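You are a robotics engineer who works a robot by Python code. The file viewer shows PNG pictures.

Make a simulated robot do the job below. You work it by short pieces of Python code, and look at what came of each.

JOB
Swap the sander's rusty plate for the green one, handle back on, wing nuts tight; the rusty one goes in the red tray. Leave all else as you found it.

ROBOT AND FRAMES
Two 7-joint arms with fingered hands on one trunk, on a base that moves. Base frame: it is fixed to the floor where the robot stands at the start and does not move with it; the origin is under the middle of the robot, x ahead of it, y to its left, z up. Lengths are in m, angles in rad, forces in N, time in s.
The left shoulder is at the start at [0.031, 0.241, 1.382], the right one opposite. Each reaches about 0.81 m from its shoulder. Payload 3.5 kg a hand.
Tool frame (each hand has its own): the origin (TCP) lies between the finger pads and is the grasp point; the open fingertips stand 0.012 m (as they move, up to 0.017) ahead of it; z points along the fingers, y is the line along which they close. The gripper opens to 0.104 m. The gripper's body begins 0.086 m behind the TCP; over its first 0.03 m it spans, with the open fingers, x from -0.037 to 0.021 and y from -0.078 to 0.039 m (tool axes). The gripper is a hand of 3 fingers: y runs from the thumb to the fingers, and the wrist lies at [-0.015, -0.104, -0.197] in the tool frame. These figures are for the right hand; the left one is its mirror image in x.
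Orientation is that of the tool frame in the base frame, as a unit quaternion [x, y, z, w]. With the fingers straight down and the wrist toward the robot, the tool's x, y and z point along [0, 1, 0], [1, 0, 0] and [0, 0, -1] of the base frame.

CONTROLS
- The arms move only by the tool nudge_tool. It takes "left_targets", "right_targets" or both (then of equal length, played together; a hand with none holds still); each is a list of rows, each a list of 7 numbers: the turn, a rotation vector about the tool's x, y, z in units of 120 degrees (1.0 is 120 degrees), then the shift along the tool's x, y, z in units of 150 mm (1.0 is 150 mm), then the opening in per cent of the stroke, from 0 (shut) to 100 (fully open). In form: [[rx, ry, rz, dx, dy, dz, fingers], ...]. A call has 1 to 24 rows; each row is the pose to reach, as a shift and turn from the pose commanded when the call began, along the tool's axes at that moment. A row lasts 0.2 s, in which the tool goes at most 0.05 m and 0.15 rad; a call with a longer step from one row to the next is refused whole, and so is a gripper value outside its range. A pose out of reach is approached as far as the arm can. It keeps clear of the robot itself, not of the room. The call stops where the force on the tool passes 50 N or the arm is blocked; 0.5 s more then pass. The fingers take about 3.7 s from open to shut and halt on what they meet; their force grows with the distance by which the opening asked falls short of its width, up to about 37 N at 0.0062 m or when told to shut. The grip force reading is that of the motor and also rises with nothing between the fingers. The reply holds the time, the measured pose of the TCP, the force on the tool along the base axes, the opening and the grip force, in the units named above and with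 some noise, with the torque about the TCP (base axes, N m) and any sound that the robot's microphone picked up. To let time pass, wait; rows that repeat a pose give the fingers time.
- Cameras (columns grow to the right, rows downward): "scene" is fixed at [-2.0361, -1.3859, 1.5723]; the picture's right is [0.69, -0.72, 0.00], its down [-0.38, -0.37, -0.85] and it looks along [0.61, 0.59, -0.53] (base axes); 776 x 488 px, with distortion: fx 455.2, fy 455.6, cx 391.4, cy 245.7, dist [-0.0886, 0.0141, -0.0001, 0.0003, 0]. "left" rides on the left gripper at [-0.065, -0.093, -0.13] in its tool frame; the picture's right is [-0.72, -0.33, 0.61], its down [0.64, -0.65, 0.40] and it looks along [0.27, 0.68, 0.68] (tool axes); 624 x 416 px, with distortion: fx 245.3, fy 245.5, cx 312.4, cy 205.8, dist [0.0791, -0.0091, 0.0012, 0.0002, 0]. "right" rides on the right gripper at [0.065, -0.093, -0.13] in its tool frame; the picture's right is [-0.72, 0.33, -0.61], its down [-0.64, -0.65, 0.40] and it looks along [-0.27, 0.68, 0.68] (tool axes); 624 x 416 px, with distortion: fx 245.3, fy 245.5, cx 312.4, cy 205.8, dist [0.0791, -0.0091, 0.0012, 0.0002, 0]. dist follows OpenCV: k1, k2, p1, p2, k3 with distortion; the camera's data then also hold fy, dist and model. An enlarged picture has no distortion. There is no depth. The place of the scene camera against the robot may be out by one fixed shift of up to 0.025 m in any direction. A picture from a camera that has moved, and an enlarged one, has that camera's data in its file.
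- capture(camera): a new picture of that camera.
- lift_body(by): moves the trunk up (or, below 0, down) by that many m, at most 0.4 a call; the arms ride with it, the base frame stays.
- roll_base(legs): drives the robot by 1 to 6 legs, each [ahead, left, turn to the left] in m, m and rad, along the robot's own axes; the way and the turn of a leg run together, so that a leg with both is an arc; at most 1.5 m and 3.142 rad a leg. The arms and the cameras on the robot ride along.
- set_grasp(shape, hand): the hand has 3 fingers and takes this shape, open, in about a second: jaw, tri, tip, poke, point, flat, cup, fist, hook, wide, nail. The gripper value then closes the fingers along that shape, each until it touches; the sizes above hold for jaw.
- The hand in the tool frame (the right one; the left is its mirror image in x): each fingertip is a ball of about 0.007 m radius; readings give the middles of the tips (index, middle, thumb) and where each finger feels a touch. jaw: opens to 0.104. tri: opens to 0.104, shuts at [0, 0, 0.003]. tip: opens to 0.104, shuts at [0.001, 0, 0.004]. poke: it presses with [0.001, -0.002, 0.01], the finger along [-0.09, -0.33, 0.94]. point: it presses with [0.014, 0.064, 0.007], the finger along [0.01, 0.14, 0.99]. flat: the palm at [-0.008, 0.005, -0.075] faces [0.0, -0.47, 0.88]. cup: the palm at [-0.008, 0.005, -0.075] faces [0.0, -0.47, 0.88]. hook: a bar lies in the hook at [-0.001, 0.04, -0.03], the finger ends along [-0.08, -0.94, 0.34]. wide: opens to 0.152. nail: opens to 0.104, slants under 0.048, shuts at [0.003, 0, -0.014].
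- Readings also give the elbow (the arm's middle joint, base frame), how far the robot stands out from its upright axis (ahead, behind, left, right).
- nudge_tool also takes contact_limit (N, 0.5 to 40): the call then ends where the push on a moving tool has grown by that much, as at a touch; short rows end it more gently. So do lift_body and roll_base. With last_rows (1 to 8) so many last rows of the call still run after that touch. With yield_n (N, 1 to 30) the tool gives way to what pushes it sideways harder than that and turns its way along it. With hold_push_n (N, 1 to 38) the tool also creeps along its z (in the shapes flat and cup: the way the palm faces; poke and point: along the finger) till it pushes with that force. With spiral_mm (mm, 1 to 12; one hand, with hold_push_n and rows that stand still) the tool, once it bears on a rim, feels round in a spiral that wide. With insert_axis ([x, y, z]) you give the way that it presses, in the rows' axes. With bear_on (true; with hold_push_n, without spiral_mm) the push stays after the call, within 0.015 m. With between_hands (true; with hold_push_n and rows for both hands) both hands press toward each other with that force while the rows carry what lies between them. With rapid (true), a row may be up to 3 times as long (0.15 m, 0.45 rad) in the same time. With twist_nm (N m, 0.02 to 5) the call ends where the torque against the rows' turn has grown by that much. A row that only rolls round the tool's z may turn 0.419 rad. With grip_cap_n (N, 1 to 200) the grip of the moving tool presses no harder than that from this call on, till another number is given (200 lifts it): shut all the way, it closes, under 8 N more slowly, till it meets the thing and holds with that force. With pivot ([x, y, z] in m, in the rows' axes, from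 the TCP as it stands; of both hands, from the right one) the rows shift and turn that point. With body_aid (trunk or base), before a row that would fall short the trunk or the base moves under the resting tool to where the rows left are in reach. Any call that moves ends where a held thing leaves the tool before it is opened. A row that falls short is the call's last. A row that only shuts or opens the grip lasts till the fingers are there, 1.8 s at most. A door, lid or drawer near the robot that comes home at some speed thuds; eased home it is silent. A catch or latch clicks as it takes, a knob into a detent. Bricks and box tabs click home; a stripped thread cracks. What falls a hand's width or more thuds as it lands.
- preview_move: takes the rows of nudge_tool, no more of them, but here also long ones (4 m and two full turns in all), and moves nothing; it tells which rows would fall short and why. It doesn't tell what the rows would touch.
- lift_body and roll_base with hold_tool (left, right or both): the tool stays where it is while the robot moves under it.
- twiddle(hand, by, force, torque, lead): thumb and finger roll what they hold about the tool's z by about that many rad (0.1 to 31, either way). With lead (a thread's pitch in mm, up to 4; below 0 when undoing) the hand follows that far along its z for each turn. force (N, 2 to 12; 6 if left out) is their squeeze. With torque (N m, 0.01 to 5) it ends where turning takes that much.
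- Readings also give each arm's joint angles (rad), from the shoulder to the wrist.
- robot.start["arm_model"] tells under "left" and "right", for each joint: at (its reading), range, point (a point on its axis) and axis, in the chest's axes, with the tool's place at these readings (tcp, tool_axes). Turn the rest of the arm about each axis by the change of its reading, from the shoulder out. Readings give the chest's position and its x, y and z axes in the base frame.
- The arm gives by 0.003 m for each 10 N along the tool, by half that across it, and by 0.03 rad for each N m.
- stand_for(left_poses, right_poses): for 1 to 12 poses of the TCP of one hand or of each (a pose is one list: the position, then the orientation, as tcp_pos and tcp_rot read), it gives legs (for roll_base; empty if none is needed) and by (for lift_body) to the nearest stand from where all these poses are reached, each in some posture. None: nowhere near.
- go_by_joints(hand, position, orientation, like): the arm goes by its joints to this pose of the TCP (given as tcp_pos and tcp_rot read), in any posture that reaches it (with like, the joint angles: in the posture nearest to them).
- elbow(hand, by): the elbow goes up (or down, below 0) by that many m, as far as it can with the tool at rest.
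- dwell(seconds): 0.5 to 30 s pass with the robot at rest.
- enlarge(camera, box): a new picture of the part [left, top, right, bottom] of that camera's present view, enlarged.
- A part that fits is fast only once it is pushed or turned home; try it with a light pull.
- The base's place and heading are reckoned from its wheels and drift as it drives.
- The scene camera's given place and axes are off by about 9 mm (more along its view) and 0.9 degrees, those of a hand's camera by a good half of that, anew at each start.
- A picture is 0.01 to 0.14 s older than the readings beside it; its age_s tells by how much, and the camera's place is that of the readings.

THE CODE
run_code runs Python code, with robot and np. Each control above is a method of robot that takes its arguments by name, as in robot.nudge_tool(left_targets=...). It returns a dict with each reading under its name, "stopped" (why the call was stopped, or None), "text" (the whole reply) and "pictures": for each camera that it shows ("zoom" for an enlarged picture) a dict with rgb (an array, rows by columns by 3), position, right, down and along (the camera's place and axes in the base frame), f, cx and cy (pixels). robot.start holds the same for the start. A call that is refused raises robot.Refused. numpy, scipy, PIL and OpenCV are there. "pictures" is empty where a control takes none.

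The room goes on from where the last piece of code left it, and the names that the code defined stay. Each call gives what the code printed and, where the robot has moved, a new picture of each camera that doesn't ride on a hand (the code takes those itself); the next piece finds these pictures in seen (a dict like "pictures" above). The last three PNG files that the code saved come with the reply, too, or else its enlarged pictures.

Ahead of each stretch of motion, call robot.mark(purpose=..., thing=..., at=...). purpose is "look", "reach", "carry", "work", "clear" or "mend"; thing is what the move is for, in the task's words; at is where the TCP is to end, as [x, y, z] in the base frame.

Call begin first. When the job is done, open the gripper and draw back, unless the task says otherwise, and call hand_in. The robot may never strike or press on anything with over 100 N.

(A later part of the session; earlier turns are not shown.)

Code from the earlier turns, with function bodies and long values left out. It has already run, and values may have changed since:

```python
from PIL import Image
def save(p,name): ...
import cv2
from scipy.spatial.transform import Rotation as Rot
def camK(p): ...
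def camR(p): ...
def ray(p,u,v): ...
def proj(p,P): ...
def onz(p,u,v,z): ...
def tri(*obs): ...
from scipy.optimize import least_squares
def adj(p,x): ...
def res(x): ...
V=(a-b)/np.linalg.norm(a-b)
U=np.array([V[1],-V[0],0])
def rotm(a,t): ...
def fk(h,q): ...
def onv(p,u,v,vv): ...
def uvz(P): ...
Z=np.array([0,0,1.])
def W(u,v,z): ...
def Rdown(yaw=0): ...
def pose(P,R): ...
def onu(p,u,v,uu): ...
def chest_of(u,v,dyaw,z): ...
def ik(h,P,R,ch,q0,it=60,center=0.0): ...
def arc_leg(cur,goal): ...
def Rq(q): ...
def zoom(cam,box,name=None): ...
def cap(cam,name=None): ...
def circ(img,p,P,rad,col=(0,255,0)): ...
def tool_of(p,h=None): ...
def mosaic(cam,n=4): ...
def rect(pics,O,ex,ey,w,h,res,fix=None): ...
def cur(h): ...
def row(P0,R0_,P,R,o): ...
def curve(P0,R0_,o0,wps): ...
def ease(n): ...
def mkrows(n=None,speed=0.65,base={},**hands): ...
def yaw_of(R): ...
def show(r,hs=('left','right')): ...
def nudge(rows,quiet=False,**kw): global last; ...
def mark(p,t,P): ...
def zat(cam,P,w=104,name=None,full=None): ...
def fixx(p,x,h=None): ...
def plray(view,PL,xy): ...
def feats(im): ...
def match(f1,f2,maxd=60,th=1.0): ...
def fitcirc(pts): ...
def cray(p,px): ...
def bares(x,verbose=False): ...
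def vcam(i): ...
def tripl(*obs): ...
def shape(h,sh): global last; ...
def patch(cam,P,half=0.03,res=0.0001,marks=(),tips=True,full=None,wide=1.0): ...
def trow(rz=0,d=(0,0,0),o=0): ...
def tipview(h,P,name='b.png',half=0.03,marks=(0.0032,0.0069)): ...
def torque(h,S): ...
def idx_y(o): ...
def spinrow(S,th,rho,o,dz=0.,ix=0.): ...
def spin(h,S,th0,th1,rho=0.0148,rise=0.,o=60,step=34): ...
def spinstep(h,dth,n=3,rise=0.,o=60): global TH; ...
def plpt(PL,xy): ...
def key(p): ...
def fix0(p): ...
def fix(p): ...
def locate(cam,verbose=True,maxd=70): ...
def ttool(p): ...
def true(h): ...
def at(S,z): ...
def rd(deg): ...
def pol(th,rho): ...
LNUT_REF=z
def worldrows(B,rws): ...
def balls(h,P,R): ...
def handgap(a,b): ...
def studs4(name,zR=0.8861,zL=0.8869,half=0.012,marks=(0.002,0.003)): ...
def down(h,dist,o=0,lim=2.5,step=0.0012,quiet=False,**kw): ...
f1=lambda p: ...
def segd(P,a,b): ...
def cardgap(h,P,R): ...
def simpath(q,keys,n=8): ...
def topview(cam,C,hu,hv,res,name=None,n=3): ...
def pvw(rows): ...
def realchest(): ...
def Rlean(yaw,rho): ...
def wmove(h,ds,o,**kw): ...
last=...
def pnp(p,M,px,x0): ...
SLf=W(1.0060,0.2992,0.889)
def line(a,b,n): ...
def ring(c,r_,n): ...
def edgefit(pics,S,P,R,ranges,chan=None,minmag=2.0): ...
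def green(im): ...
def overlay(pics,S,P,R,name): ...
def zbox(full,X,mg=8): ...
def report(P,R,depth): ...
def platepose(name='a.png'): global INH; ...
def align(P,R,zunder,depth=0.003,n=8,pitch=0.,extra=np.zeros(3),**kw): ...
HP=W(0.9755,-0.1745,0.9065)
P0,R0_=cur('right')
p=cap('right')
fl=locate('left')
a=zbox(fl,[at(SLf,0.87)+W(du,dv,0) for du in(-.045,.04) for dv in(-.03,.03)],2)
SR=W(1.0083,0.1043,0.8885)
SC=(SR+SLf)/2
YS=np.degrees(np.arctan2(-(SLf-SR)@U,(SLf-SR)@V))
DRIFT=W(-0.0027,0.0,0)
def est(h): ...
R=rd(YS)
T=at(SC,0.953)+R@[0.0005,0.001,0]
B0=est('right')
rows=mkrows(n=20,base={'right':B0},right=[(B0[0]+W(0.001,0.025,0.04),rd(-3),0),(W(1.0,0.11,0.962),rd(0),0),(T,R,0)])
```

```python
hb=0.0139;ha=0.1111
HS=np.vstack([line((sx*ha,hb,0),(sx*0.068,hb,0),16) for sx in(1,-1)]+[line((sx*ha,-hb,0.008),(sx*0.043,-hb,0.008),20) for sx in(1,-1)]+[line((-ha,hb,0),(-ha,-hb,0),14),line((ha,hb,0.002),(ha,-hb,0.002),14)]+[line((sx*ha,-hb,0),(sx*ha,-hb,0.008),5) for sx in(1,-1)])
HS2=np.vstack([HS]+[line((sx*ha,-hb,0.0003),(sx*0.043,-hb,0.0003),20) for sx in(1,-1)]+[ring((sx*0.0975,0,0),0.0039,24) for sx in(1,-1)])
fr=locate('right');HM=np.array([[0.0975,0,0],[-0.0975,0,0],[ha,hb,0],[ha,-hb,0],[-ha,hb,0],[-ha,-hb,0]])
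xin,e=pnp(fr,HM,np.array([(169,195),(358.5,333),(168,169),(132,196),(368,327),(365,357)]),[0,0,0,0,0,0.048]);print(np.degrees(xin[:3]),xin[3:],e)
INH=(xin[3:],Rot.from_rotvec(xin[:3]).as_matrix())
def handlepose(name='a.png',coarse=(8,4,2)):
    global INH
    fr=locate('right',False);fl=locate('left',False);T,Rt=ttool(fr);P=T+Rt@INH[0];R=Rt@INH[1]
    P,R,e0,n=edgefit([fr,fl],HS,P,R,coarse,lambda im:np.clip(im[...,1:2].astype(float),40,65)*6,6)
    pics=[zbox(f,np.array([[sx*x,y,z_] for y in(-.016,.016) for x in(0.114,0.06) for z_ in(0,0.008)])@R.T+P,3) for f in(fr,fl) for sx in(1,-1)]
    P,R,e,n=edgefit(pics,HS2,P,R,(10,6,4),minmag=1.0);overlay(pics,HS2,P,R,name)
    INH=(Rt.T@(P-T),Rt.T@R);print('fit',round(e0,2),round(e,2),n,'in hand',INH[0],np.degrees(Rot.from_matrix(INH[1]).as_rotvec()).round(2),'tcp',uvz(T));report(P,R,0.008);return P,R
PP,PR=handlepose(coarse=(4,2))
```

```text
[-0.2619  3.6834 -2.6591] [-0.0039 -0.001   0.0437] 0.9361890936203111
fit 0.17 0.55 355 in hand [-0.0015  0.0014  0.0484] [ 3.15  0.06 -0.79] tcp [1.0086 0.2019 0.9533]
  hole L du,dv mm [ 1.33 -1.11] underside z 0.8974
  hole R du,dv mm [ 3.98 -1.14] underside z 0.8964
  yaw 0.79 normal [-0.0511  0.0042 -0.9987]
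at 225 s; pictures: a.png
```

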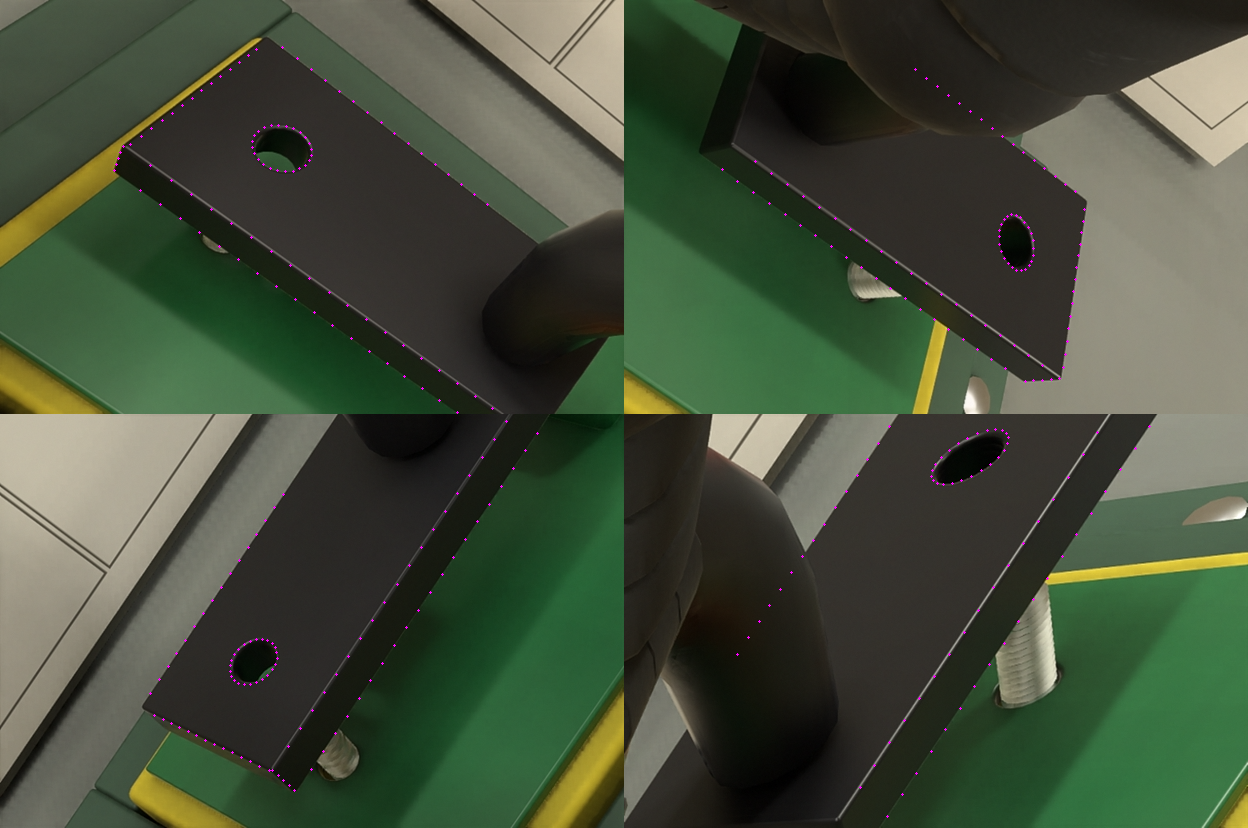

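```python
def fixroll(P,R):
    T,Rt=true('right');t=np.array(last['right_fingertips']);bar=T+Rt@[0,((t[0,1]+t[1,1])/2+t[2,1])/2-0.0005,0.003]
    x=R[:,0];z_=P-bar;z_-=x*(z_@x);z_/=np.linalg.norm(z_);R2=np.array([x,np.cross(z_,x),z_]).T;report(P,R2,0.008);return P,R2
PP,PR=fixroll(PP,PR)
align(PP,PR,0.888,depth=0.008,n=6,pitch=0.004)
PP,PR=fixroll(*handlepose());zoom('scene',[622,95,670,132],'c.png')
```

```text
hole L du,dv mm [ 1.6 -1.1] underside z 0.8974
  hole R du,dv mm [ 4.25 -1.14] underside z 0.8964
  yaw 0.78 normal [-0.0177  0.005  -0.9998]
t 226.0 stopped None {'left_touch': [[-0.0015, 0.0063, 0.004], None, [-0.0003, -0.0082, 0.0026]], 'right_touch': [[0.006, 0.0134, 0.0031], [-0.0111, 0.0129, 0.0024], [-0.0002, -0.0083, 0.0021]], "right joints allow a turn about the tool's z of": [0.524, -2.793]} base [0.4647, -0.3874, -0.893] chest [0.4728, -0.4009, 1.3238]
  right [1.0063 0.205  0.9443] yaw -0.3 z [ 0.023 -0.001 -1.   ] F [-0.3  1.   0.1] M [0.03 0.   0.01] w 0.02 g 27.8 
    tips [[0.0061, 0.0176, 0.0024], [-0.0108, 0.0185, 0.004], [0.0003, -0.0124, 0.0018]] q [0.702, -0.017, -1.223, 1.625, -0.031, -1.653, 1.244] elb [ 0.82 -0.07  1.09]
fit 0.22 0.49 369 in hand [-0.0014  0.0013  0.0483] [ 3.1   0.1  -0.82] tcp [1.0042 0.2038 0.9455]
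  hole L du,dv mm [-0.62  0.62] underside z 0.8893
  hole R du,dv mm [-1.04  0.53] underside z 0.8892
  yaw -0.12 normal [-0.0314  0.0002 -0.9995]
  hole L du,dv mm [-0.37  0.62] underside z 0.8893
  hole R du,dv mm [-0.8   0.53] underside z 0.8892
  yaw -0.13 normal [-0.0007  0.0005 -1.    ]
at 226 s; pictures: scene, a.png, c.png
```

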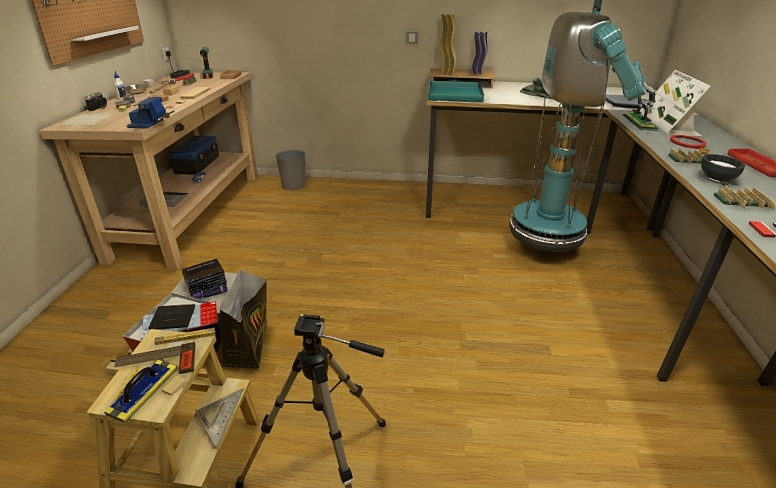

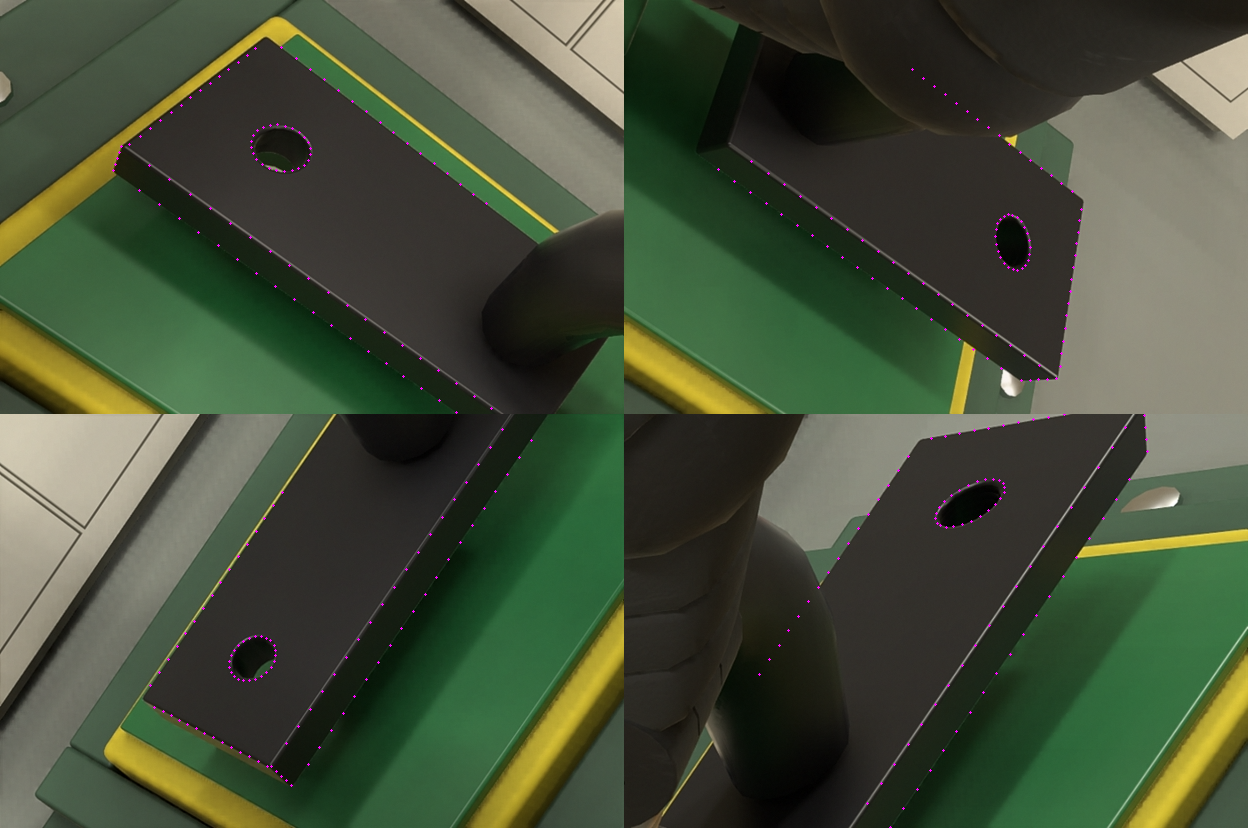

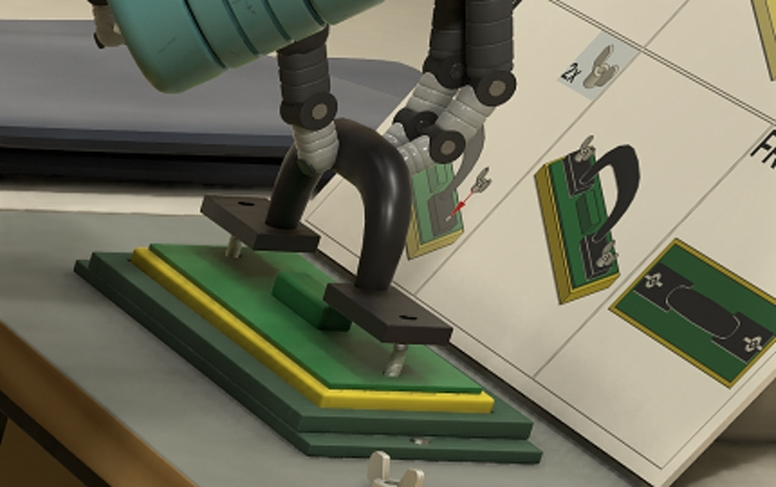

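```python
wmove('right',[W(0.0005,-0.0005,-d) for d in (0.001,0.003,0.005,0.007,0.010,0.013,0.015,0.017,0.0185,0.02,0.0215)],0,contact_limit=6)
PP,PR=handlepose();zoom('scene',[622,95,670,132],'c.png');studs4('b.png',zR=0.8856,zL=0.8863)
```

```text
t 228.8 stopped stopped in row 11 (right hand): the force on the tool changed by as much as was asked; the commanded pose now lies on the row's line, as far along as the tool got {'left_touch': [[-0.0007, 0.0063, 0.0037], None, [-0.0004, -0.0076, 0.0033]], 'right_touch': [[0.0053, 0.0131, 0.0034], [-0.0109, 0.0132, 0.0029], [0.0, -0.0089, 0.0027]], "right joints allow a turn about the tool's z of": [0.524, -2.618], 'stopped in row 11 (right hand)': "the force on the tool changed by as much as was asked; the commanded pose now lies on the row's line, as far along as the tool got"} base [0.4647, -0.3874, -0.893] chest [0.4735, -0.4032, 1.3243]
  right [1.0056 0.2035 0.9289] yaw -0.3 z [ 0.023 -0.001 -1.   ] F [-0.4  0.5  1.4] M [ 0.02 -0.01  0.01] w 0.0201 g 27.8 
    tips [[0.0061, 0.0176, 0.0024], [-0.0108, 0.0185, 0.004], [0.0003, -0.0124, 0.0018]] q [0.681, -0.014, -1.234, 1.588, -0.049, -1.606, 1.255] elb [ 0.82 -0.07  1.09]
fit 0.22 0.51 372 in hand [-0.0013  0.0018  0.0483] [ 2.61  0.29 -1.12] tcp [1.0044 0.2033 0.929 ]
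  hole L du,dv mm [-0.3   0.27] underside z 0.8731
  hole R du,dv mm [0.06 0.19] underside z 0.8724
  yaw 0.11 normal [-0.0231  0.0035 -0.9997]
at 229 s; pictures: scene, a.png, c.png, b.png
```

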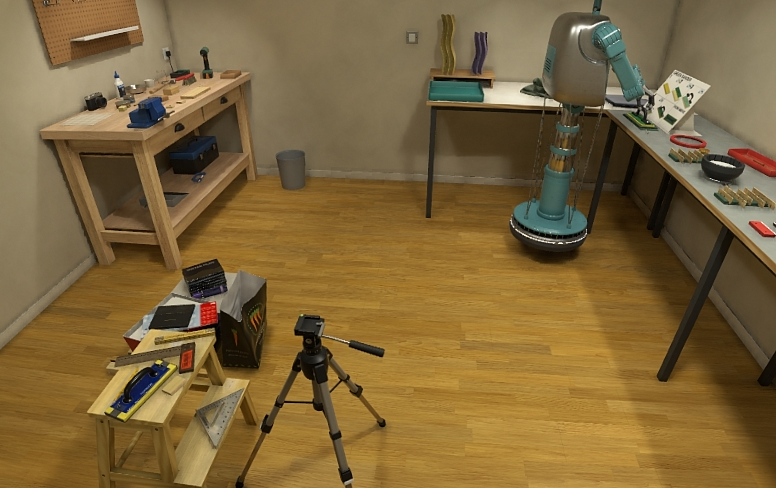

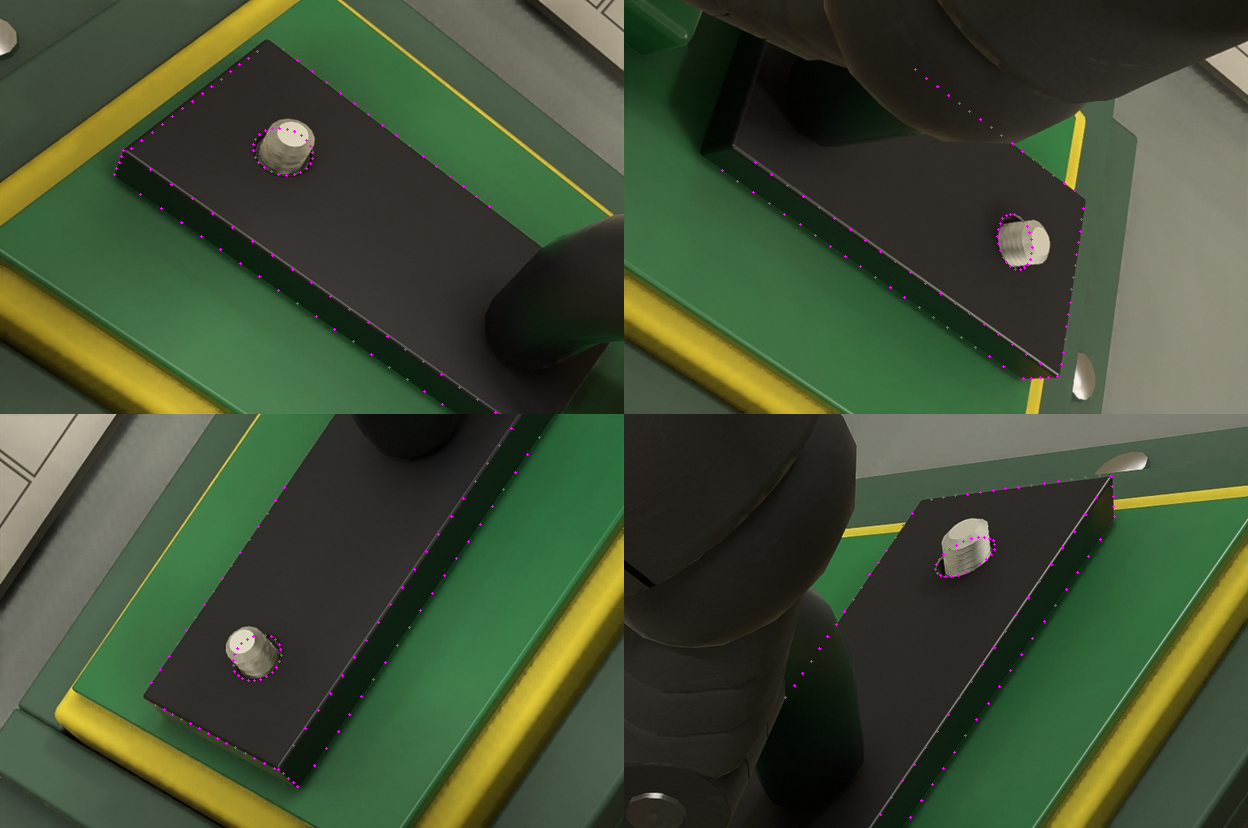

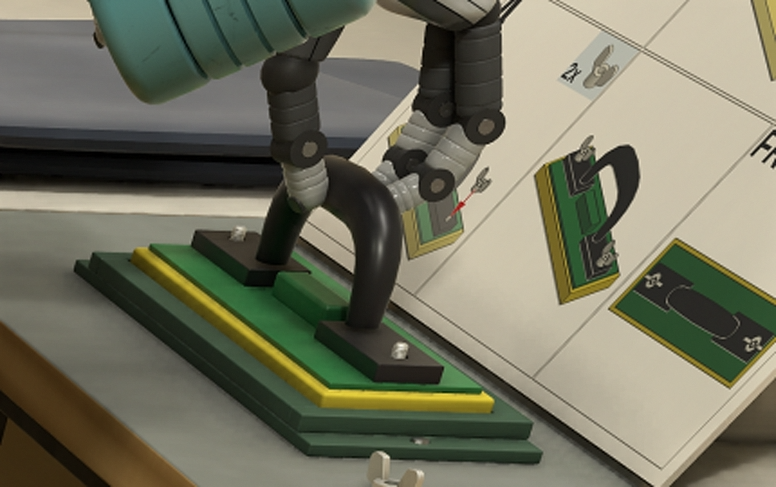

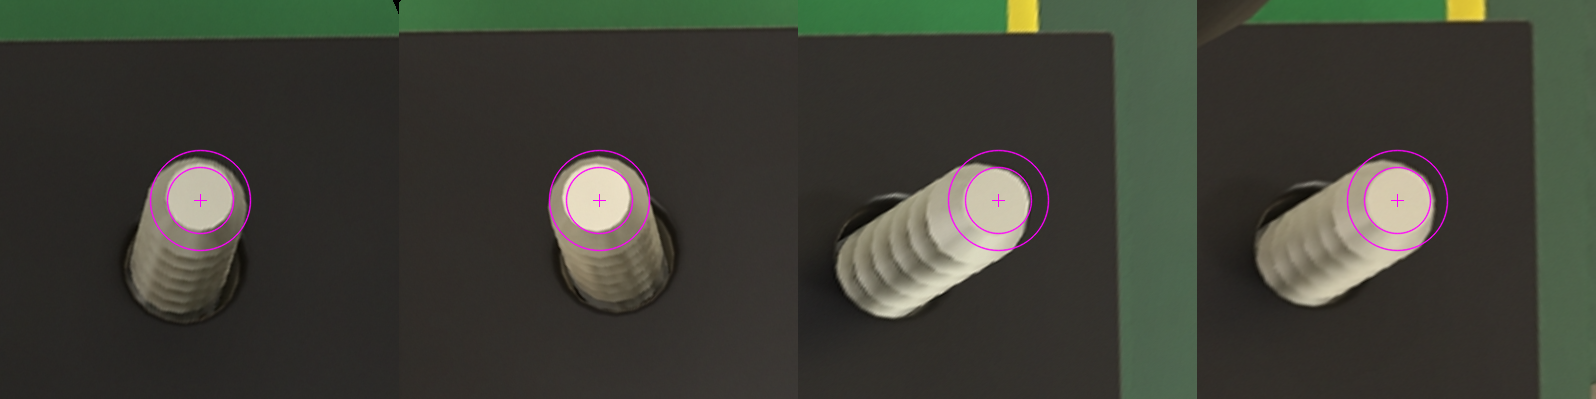

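```python
ROBS=(W(0.985,0.05,0.955),rd(35))
mark('clear','handle',ROBS[0])
nudge({'right_targets':[trow(0,(0,0.001,0),27),trow(0,(0,0.002,0),34)]},quiet=True)
B0=est('right')
nudge(mkrows(n=11,base={'right':B0},right=[(B0[0]+W(0,-0.012,0.03),rd(1),34),(*ROBS,34)]))
fr=locate('right');fl=locate('left')
def nutviews(h,name='a.png',c=(0,-0.001,0.003),half=0.022):
    T,Rt=true(h);C=T+Rt@np.array(c);X=[C+half*d for d in(U,-U,V,-V,0.7*Z,-0.7*Z)]
    pics=[zbox(locate(k,False),X,1) for k in((h,'left' if h=='right' else 'right'))]
    Image.fromarray(np.hstack([cv2.resize(p['rgb'],(780,518),interpolation=cv2.INTER_CUBIC) for p in pics])).save(name);return pics
NP=nutviews('left');save(LNUT_REF,'b.png');zoom('scene',[619,90,640,104],'c.png')
```

```text
t 232.8 stopped None {'left_touch': [[-0.0022, 0.006, 0.0042], None, [0.0003, -0.0072, 0.003]], "right joints allow a turn about the tool's z of": [1.396, -3.665]} base [0.4647, -0.3874, -0.893] chest [0.4736, -0.4033, 1.3243]
  right [0.9877 0.049  0.9557] yaw 35.1 z [ 0.     0.002 -1.   ] F [-0.6  0.1 -0.6] M [-0.   -0.05 -0.02] w 0.0344 g 0.0 
    tips [[0.0064, 0.0239, 0.004], [-0.0103, 0.024, 0.0037], [-0.001, -0.025, 0.0033]] q [0.675, 0.675, -1.105, 2.107, 0.485, -1.201, 0.651] elb [ 0.79 -0.28  1.13]
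right n 385 cor [-0.0027 -0.0001  0.0032] [-0.0034 -0.001  -0.0008] sd 0.0004 true tcp [0.9856 0.0479 0.9552] yaw 35.06 z [ 0.0034  0.0021 -1.    ] read [0.9877 0.049  0.9557]
left n 328 cor [ 0.0007 -0.0012  0.0017] [-0.0028  0.001   0.0005] sd 0.0007 true tcp [0.9681 0.3731 0.9605] yaw -19.08 z [-0.0056 -0.0059 -1.    ] read [0.968  0.3736 0.9603]
at 233 s; pictures: scene, a.png, b.png, c.png
```

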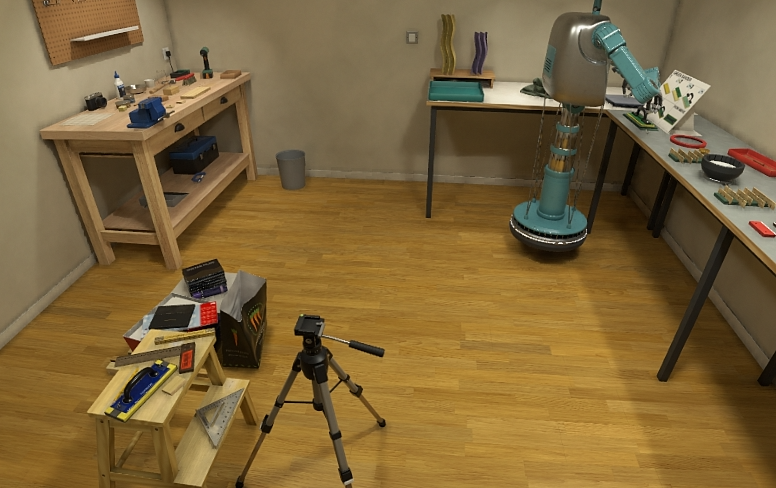

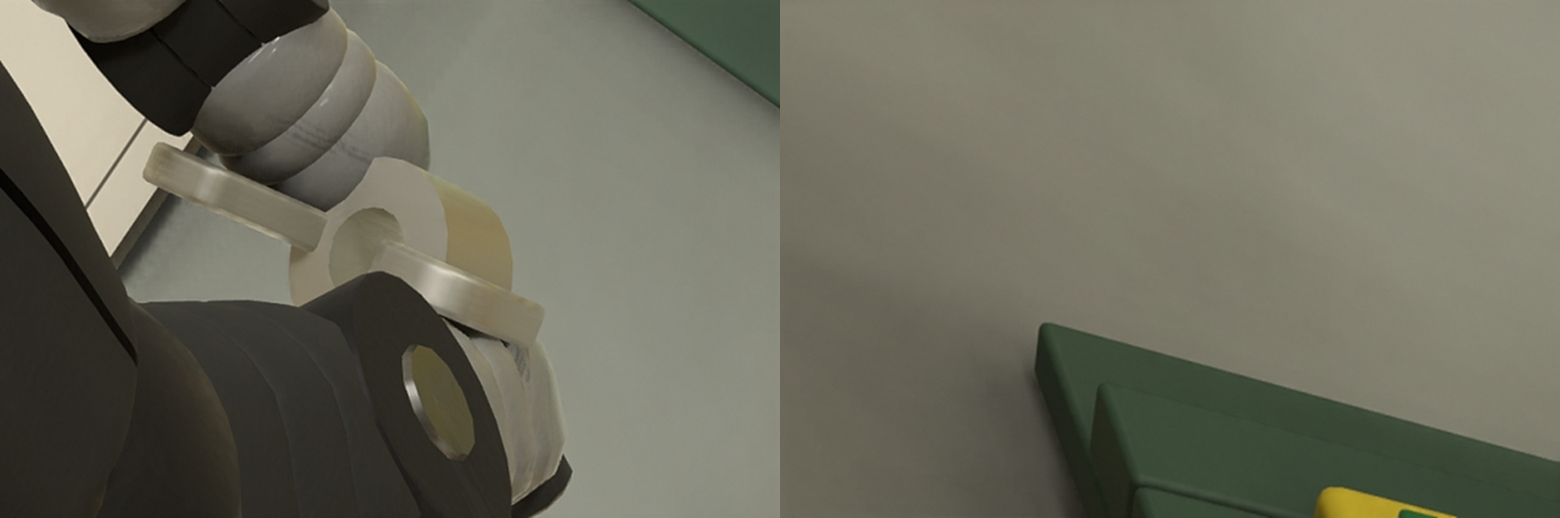

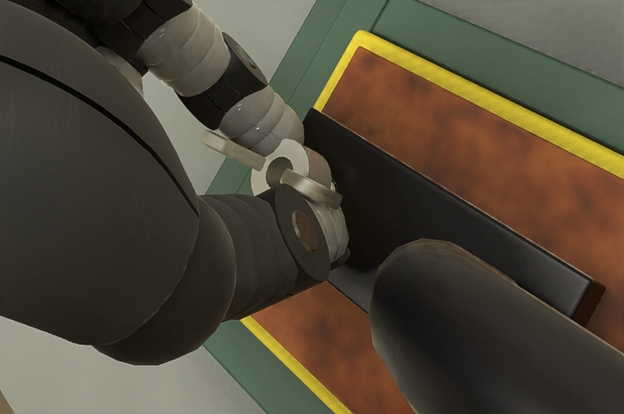

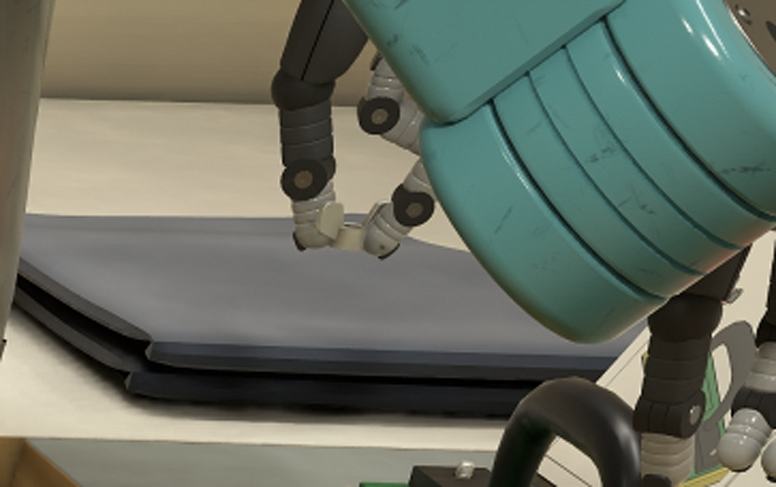

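```python
WP=np.array([(4.5,0),(7.7,10),(14.2,10),(16,8),(15,-1.7),(6.8,-3.7)])*1e-3
NCURVES={'top':ring((0,0,0),0.00705,72)[:,:3],'bore':ring((0,0,0),0.00333,48)[:,:3],'bot':ring((0,0,-0.008),0.00705,72)[:,:3]}
for k in ('top','bore','bot'): NCURVES[k]=np.vstack([NCURVES[k],NCURVES[k][:1]])
for sx in(1,-1):
    for sy in(1,-1): NCURVES['w%d%d'%(sx,sy)]=np.c_[sx*WP[:,0],np.full(len(WP),sy*0.0016),WP[:,1]]
def Rnut(deg): x=pol(deg,1.);return np.array([x,np.cross(Z,x),Z]).T
def drawnut(p,P,R,sc=1.25):
    im=cv2.resize(p['rgb'],None,fx=sc,fy=sc,interpolation=cv2.INTER_CUBIC)
    for k,c in NCURVES.items(): cv2.polylines(im,[np.round(((proj(fix(p),c@R.T+P)+0.5)*sc-0.5)*16).astype(np.int32)],False,(255,0,255) if k!='bot' else (0,255,255),1,cv2.LINE_AA,4)
    return im
def curvedist(px,c):
    a=c[:-1];d=c[1:]-a;t=np.clip(((px[:,None]-a)*d).sum(2)/((d**2).sum(1)+1e-9),0,1);e=px[:,None]-a-t[...,None]*d;n=np.linalg.norm(e,axis=2);k=n.argmin(1);i=np.arange(len(px))
    return n[i,k]*np.sign(d[k,0]*e[i,k,1]-d[k,1]*e[i,k,0])
def fitnut(obs,P,R,sp=0.0015,sr=0.15,sc=1.25):
    def rs(x):
        R2=Rot.from_rotvec(x[:3]).as_matrix()@R
        return np.concatenate([curvedist((np.array(px,float)+0.5)/sc-0.5,proj(f,NCURVES[k]@R2.T+P+x[3:]))/1.5 for f,k,px in ob]+[x[:3]/sr,x[3:]/sp])
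    ob=[(fix(p),k,px) for p,k,px in obs];s=least_squares(rs,np.zeros(6),x_scale=[.01]*3+[.0002]*3,loss='soft_l1');print('rms',np.sqrt(np.mean(s.fun**2)).round(2))
    return P+s.x[3:],Rot.from_rotvec(s.x[:3]).as_matrix()@R
Tr,Rr=ttool(LNUT_REF);Pn0=W(1.0051,0.2998,0.8933+0.0027);Rn0=Rnut(101.3)
NIN=(Rr.T@(Pn0-Tr),Rr.T@Rn0);print(NIN)
T,Rt=true('left');Pn=T+Rt@NIN[0];Rn=Rt@NIN[1]
ob=[(NP[0],'top',[(380,157),(410,163),(432,178),(444,210),(447,245),(290,270),(292,295),(297,252)]),(NP[0],'bore',[(377,208),(355,213),(337,232),(329,260),(398,220),(403,238),(331,280)]),(NP[0],'bot',[(495,210),(508,232),(513,260),(511,285)])]
P2,R2=fitnut(ob,Pn,Rn);print(Rt.T@(P2-T),Rt.T@R2[:,2])
Image.fromarray(np.hstack([drawnut(NP[0],Pn,Rn),drawnut(NP[0],P2,R2)])).save('a.png');Image.fromarray(drawnut(LNUT_REF,Pn0,Rn0,4)[400:1100,600:1600]).save('b.png')
```

```text
(array([-0.0003, -0.001 ,  0.0011]), array([[ 0.5885,  0.8085, -0.006 ],
       [ 0.8085, -0.5884,  0.0054],
       [ 0.0009, -0.008 , -1.    ]]))
rms 0.69
[-0.001  -0.0014  0.0007] [ 0.0172  0.0544 -0.9984]
at 233 s; pictures: a.png, b.png
```

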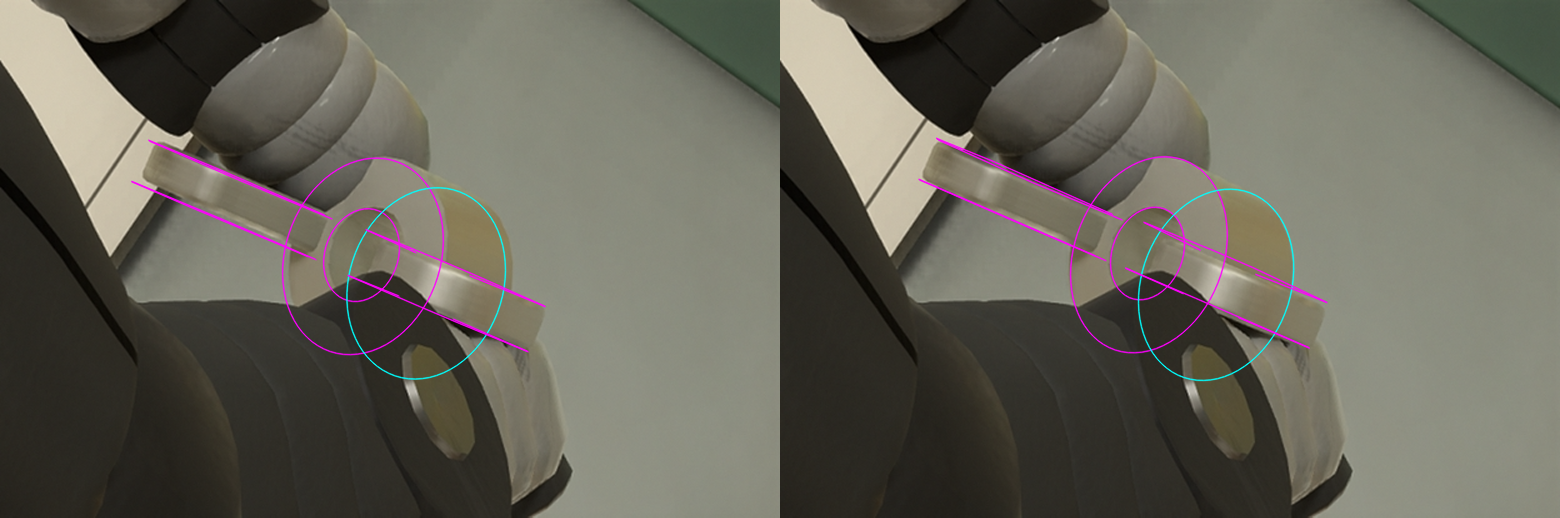

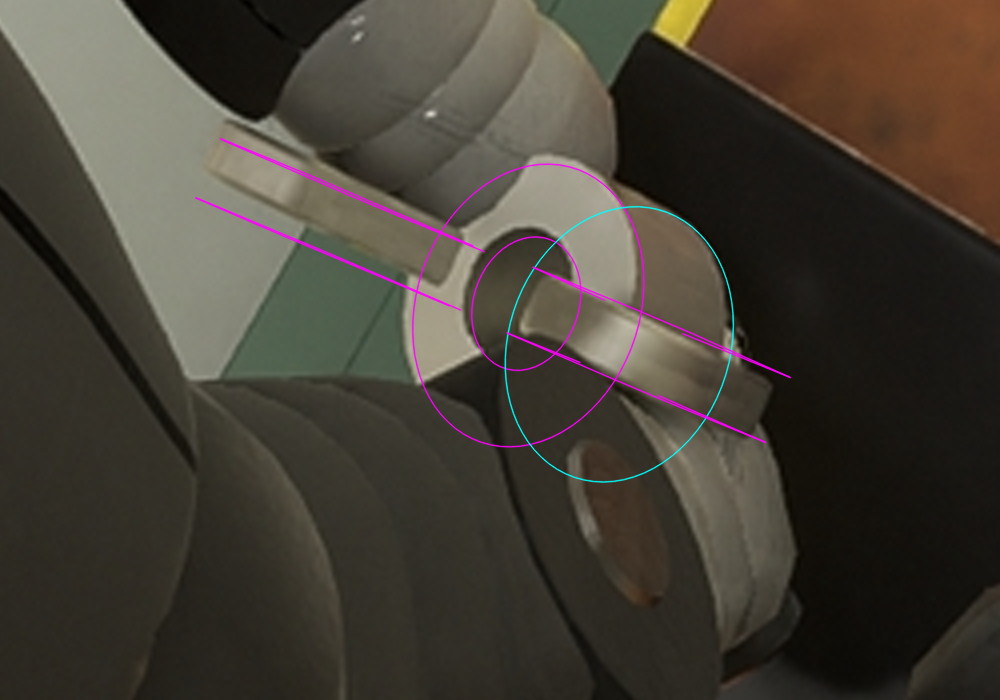

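```python
NB={'left':np.array([-0.0007,-0.0012,0.0091])}
B0=true('left');R=rd(56);T=at(SLf,0.8895)-R@NB['left']
rows=mkrows(n=15,base={'left':B0},left=[(T+W(-0.003,0.006,0.018),rd(48),0),(T,R,0)]);pv=pvw(rows);print(pv,min(handgap(a,true('right')) for a in worldrows(B0,rows['left_targets'])))
if pv.startswith('every'):
    mark('carry','left wing nut',T-0.0045*Z);nudge(rows);locate('left');locate('right')
    T,Rt=true('left');print('nut bottom - stud',uvz(T+Rt@NB['left']-at(SLf,0.8863))*1e3)
    NP=nutviews('left');Image.fromarray(np.hstack([drawnut(p,T+Rt@(NB['left']-[0,0,0.008]),Rt@NIN[1]) for p in NP])).save('a.png');overlay([zbox(locate('left'),[at(SLf,0.881)+W(a,b,0) for a in(-.02,.02) for b in(-.03,.02)]),NP[1]],HS2,PP,PR,'b.png')
```

```text
every row is in reach 0.07292079088381365
t 236.3 stopped None {'left_touch': [[-0.0008, 0.0062, 0.0039], None, [0.0001, -0.0096, 0.0029]], "left joints allow a turn about the tool's z of": [4.887, -0.349]} base [0.4647, -0.3874, -0.893] chest [0.4738, -0.4033, 1.3242]
  left [1.0084 0.3019 0.8992] yaw 56.0 z [ 0.002  0.002 -1.   ] F [ 0.  -0.9  0.6] M [ 0.   -0.01  0.02] w 0.0071 g 12.1 
    tips [[-0.0008, 0.0101, 0.004], [0.0083, -0.0035, -0.0581], [-0.0001, -0.0131, 0.0031]] q [0.339, 0.161, -0.709, 1.758, -0.36, -1.892, 1.504] elb [0.73 0.4  1.04]
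left n 98 cor [-0.001  -0.0052  0.0015] [-0.004  -0.0007 -0.0002] sd 0.0015 true tcp [1.0056 0.3014 0.8984] yaw 56.10 z [ 0.0047  0.0039 -1.    ] read [1.0084 0.3019 0.8992]
right n 394 cor [-0.002  -0.0006  0.0023] [-0.0033 -0.0006 -0.0005] sd 0.0004 true tcp [0.9857 0.0481 0.9551] yaw 34.95 z [ 0.0023  0.0017 -1.    ] read [0.9878 0.0493 0.9556]
nut bottom - stud [-0.4905  0.8137  2.9646]
at 236 s; pictures: scene, a.png, b.png
```

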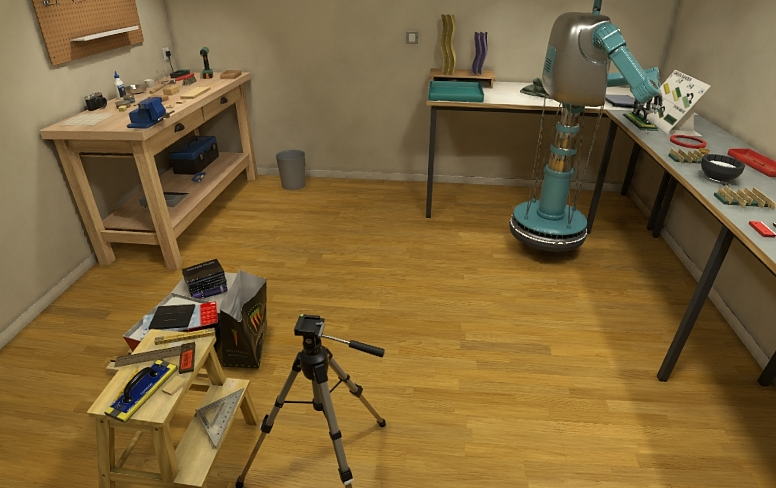

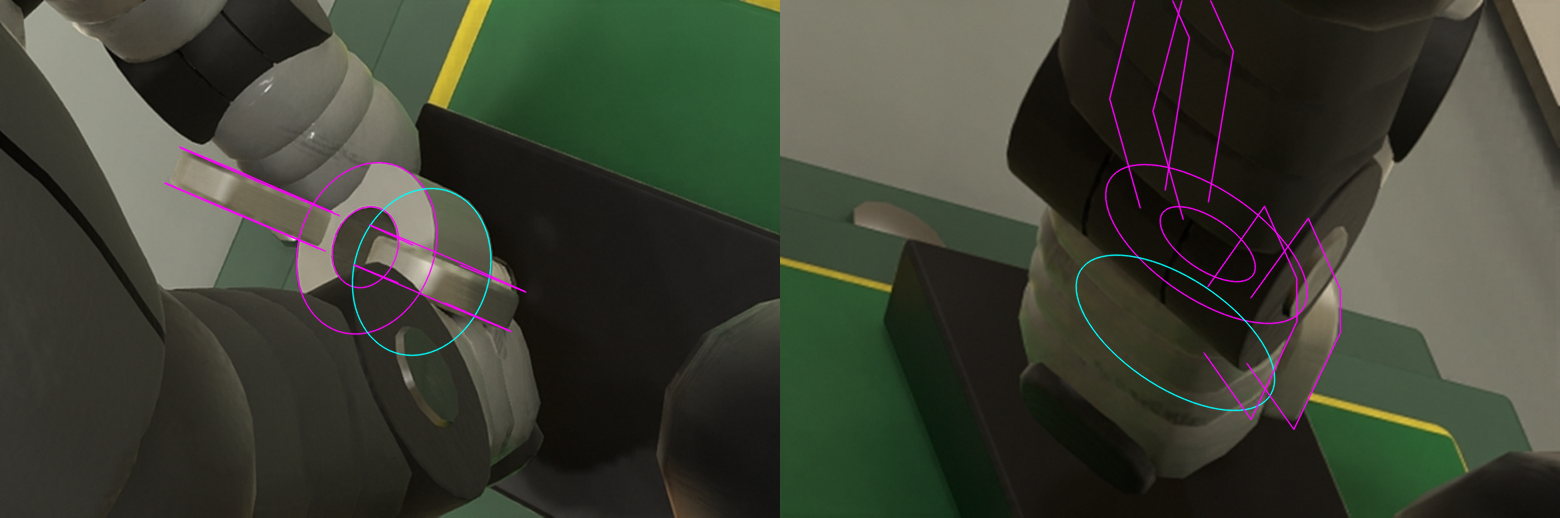

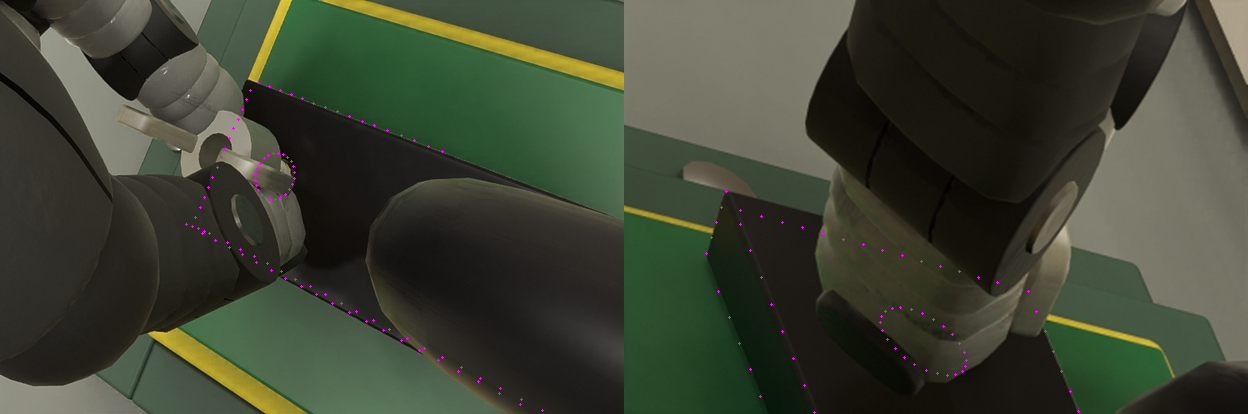

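```python
wmove('left',[W(0.0002,-0.0004,-d) for d in (0.001,0.002,0.003,0.0038,0.0046,0.0054,0.0062,0.007)],0,contact_limit=2.5)
def nutcheck(h,S,name='a.png',ztop=0.8863):
    locate('left',False);locate('right',False);T,Rt=true(h);print('tcp',uvz(T),'nut bottom - stud top',uvz(T+Rt@NB[h]-at(S,ztop))*1e3)
    NP=nutviews(h);Image.fromarray(np.hstack([drawnut(p,T+Rt@(NB[h]+0.008*NIN[1][:,2]),Rt@NIN[1]) for p in NP])).save(name);return NP
NP=nutcheck('left',SLf);z=tipview('left',at(SLf,0.893),marks=(0.0033,0.007))
```

```text
t 238.1 stopped stopped in row 6 (left hand): the force on the tool changed by as much as was asked; the commanded pose now lies on the row's line, as far along as the tool got {'left_touch': [[-0.0007, 0.0059, 0.0035], None, [-0.0007, -0.0091, 0.0035]], "left joints allow a turn about the tool's z of": [4.887, -0.349], 'stopped in row 6 (left hand)': "the force on the tool changed by as much as was asked; the commanded pose now lies on the row's line, as far along as the tool got"} base [0.4647, -0.3874, -0.893] chest [0.4737, -0.4032, 1.3242]
  left [1.0079 0.3006 0.8945] yaw 56.0 z [ 0.002  0.002 -1.   ] F [-0.1  0.2 -0.1] M [0.   0.02 0.02] w 0.007 g 12.1 
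    tips [[-0.0008, 0.0101, 0.004], [0.0083, -0.0035, -0.0581], [-0.0001, -0.0131, 0.0031]] q [0.337, 0.159, -0.71, 1.744, -0.361, -1.876, 1.51] elb [0.72 0.4  1.04]
tcp [1.0061 0.3011 0.8938] nut bottom - stud top [ 0.0152  0.5054 -1.5878]
cam tcp [1.0087 0.3005 0.8929] tips [array([1.015 , 0.3084, 0.8889]), array([1.0015, 0.2896, 0.8898])]
at 238 s; pictures: scene, a.png, b.png
```

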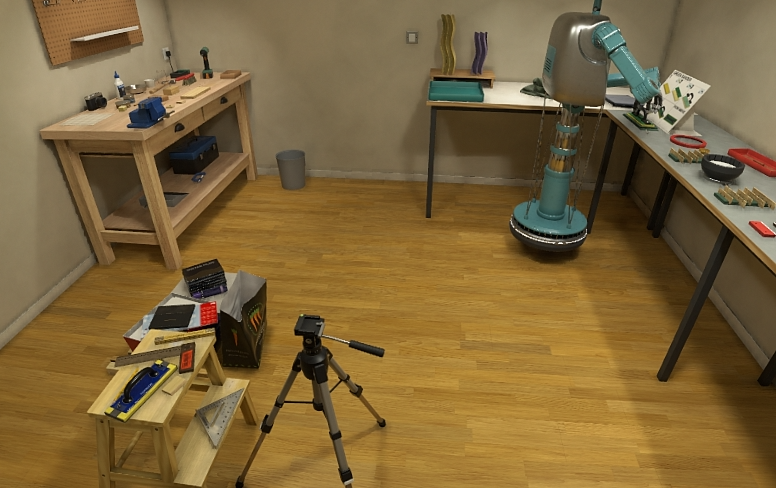

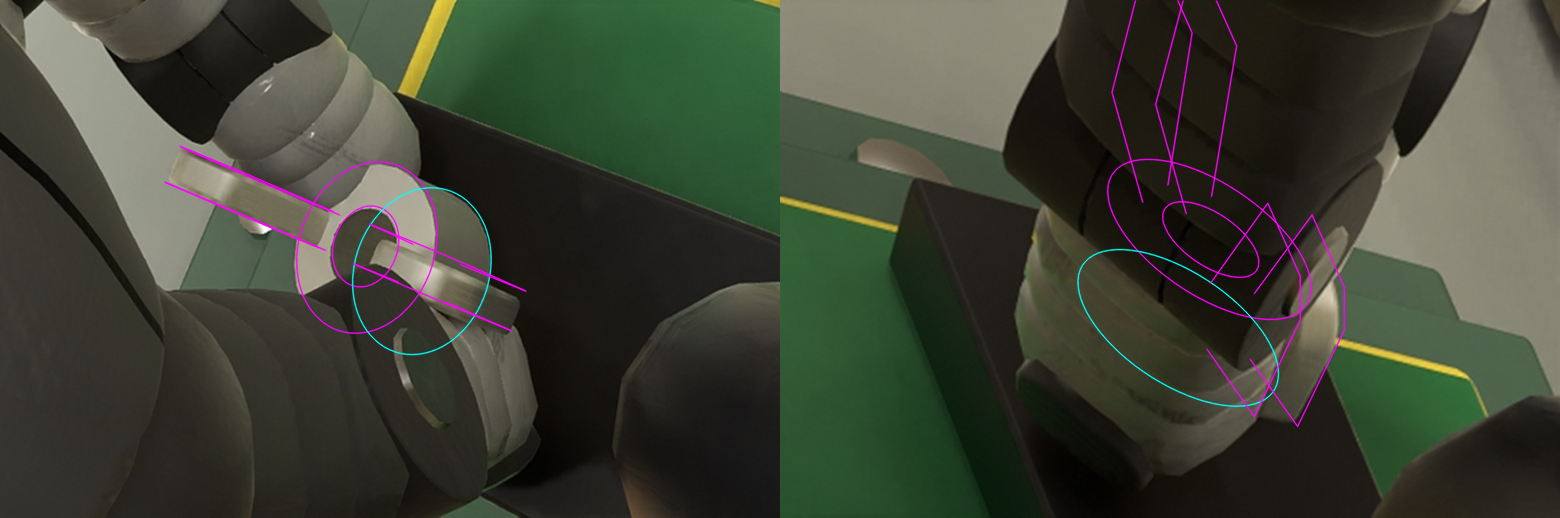

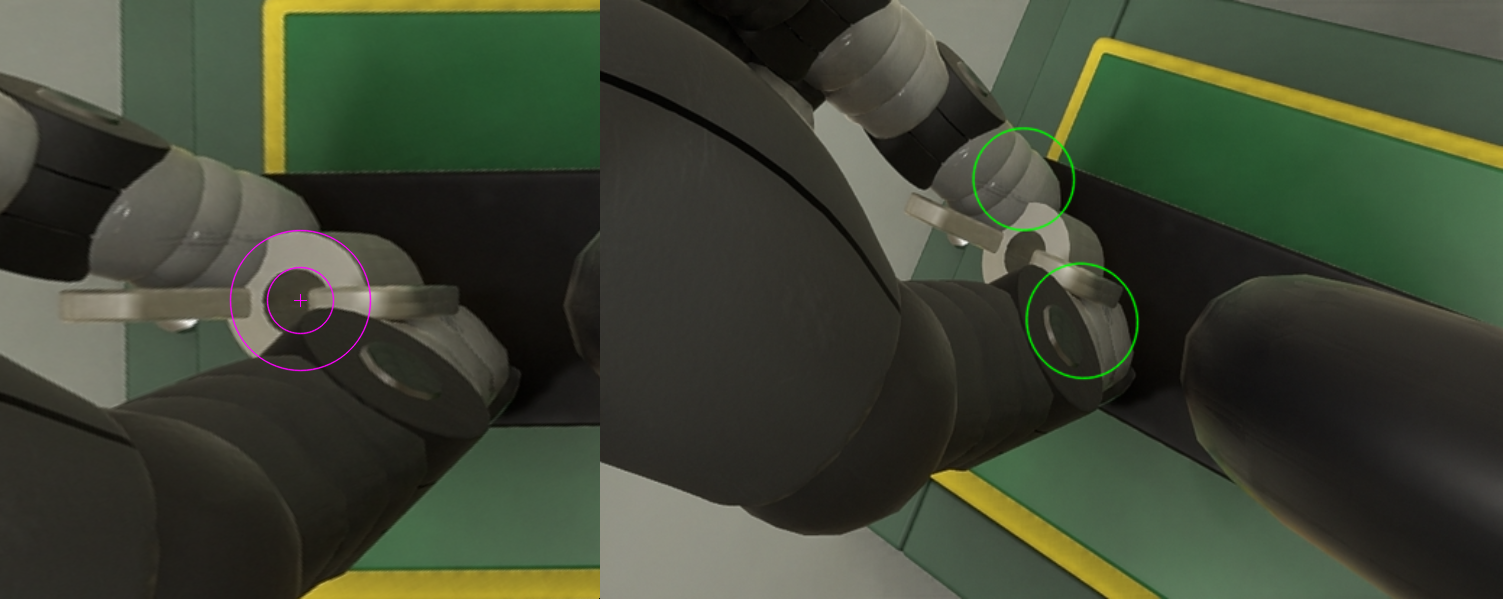

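```python
mark('work','left wing nut',at(SLf,0.8935))
rows=[trow(108*k,(0,0,0),0) for k in ease(13)];rows+=[rows[-1]]
nudge({'left_targets':rows},pivot=[-0.0005,-0.0013,0.],hold_push_n=2.0,twist_nm=0.3,grip_cap_n=14)
NP=nutcheck('left',SLf);z=tipview('left',at(SLf,0.893),marks=(0.0033,0.007))
```

```text
t 241.1 stopped None {'left_touch': [[-0.0019, 0.0062, 0.0055], None, [0.0005, -0.009, 0.0029]], "left joints allow a turn about the tool's z of": [2.967, -2.269]} base [0.4647, -0.3874, -0.893] chest [0.4738, -0.403, 1.3242]
  left [1.0095 0.2982 0.8925] yaw -52.0 z [ 0.006  0.    -1.   ] F [0.5 1.4 2.6] M [-0.01 -0.01  0.03] w 0.008 g 14.5 
    tips [[-0.0008, 0.0101, 0.004], [0.0083, -0.0035, -0.0581], [-0.0004, -0.0128, 0.0029]] q [0.595, 0.803, -1.002, 1.796, 0.96, -0.822, -0.141] elb [0.75 0.57 1.14]
tcp [1.0075 0.2984 0.8931] nut bottom - stud top [ 0.2894 -0.3272 -2.3199]
cam tcp [1.0096 0.2973 0.8938] tips [array([1.0152, 0.2889, 0.8899]), array([1.0014, 0.3072, 0.8909])]
at 241 s; pictures: scene, a.png, b.png
```

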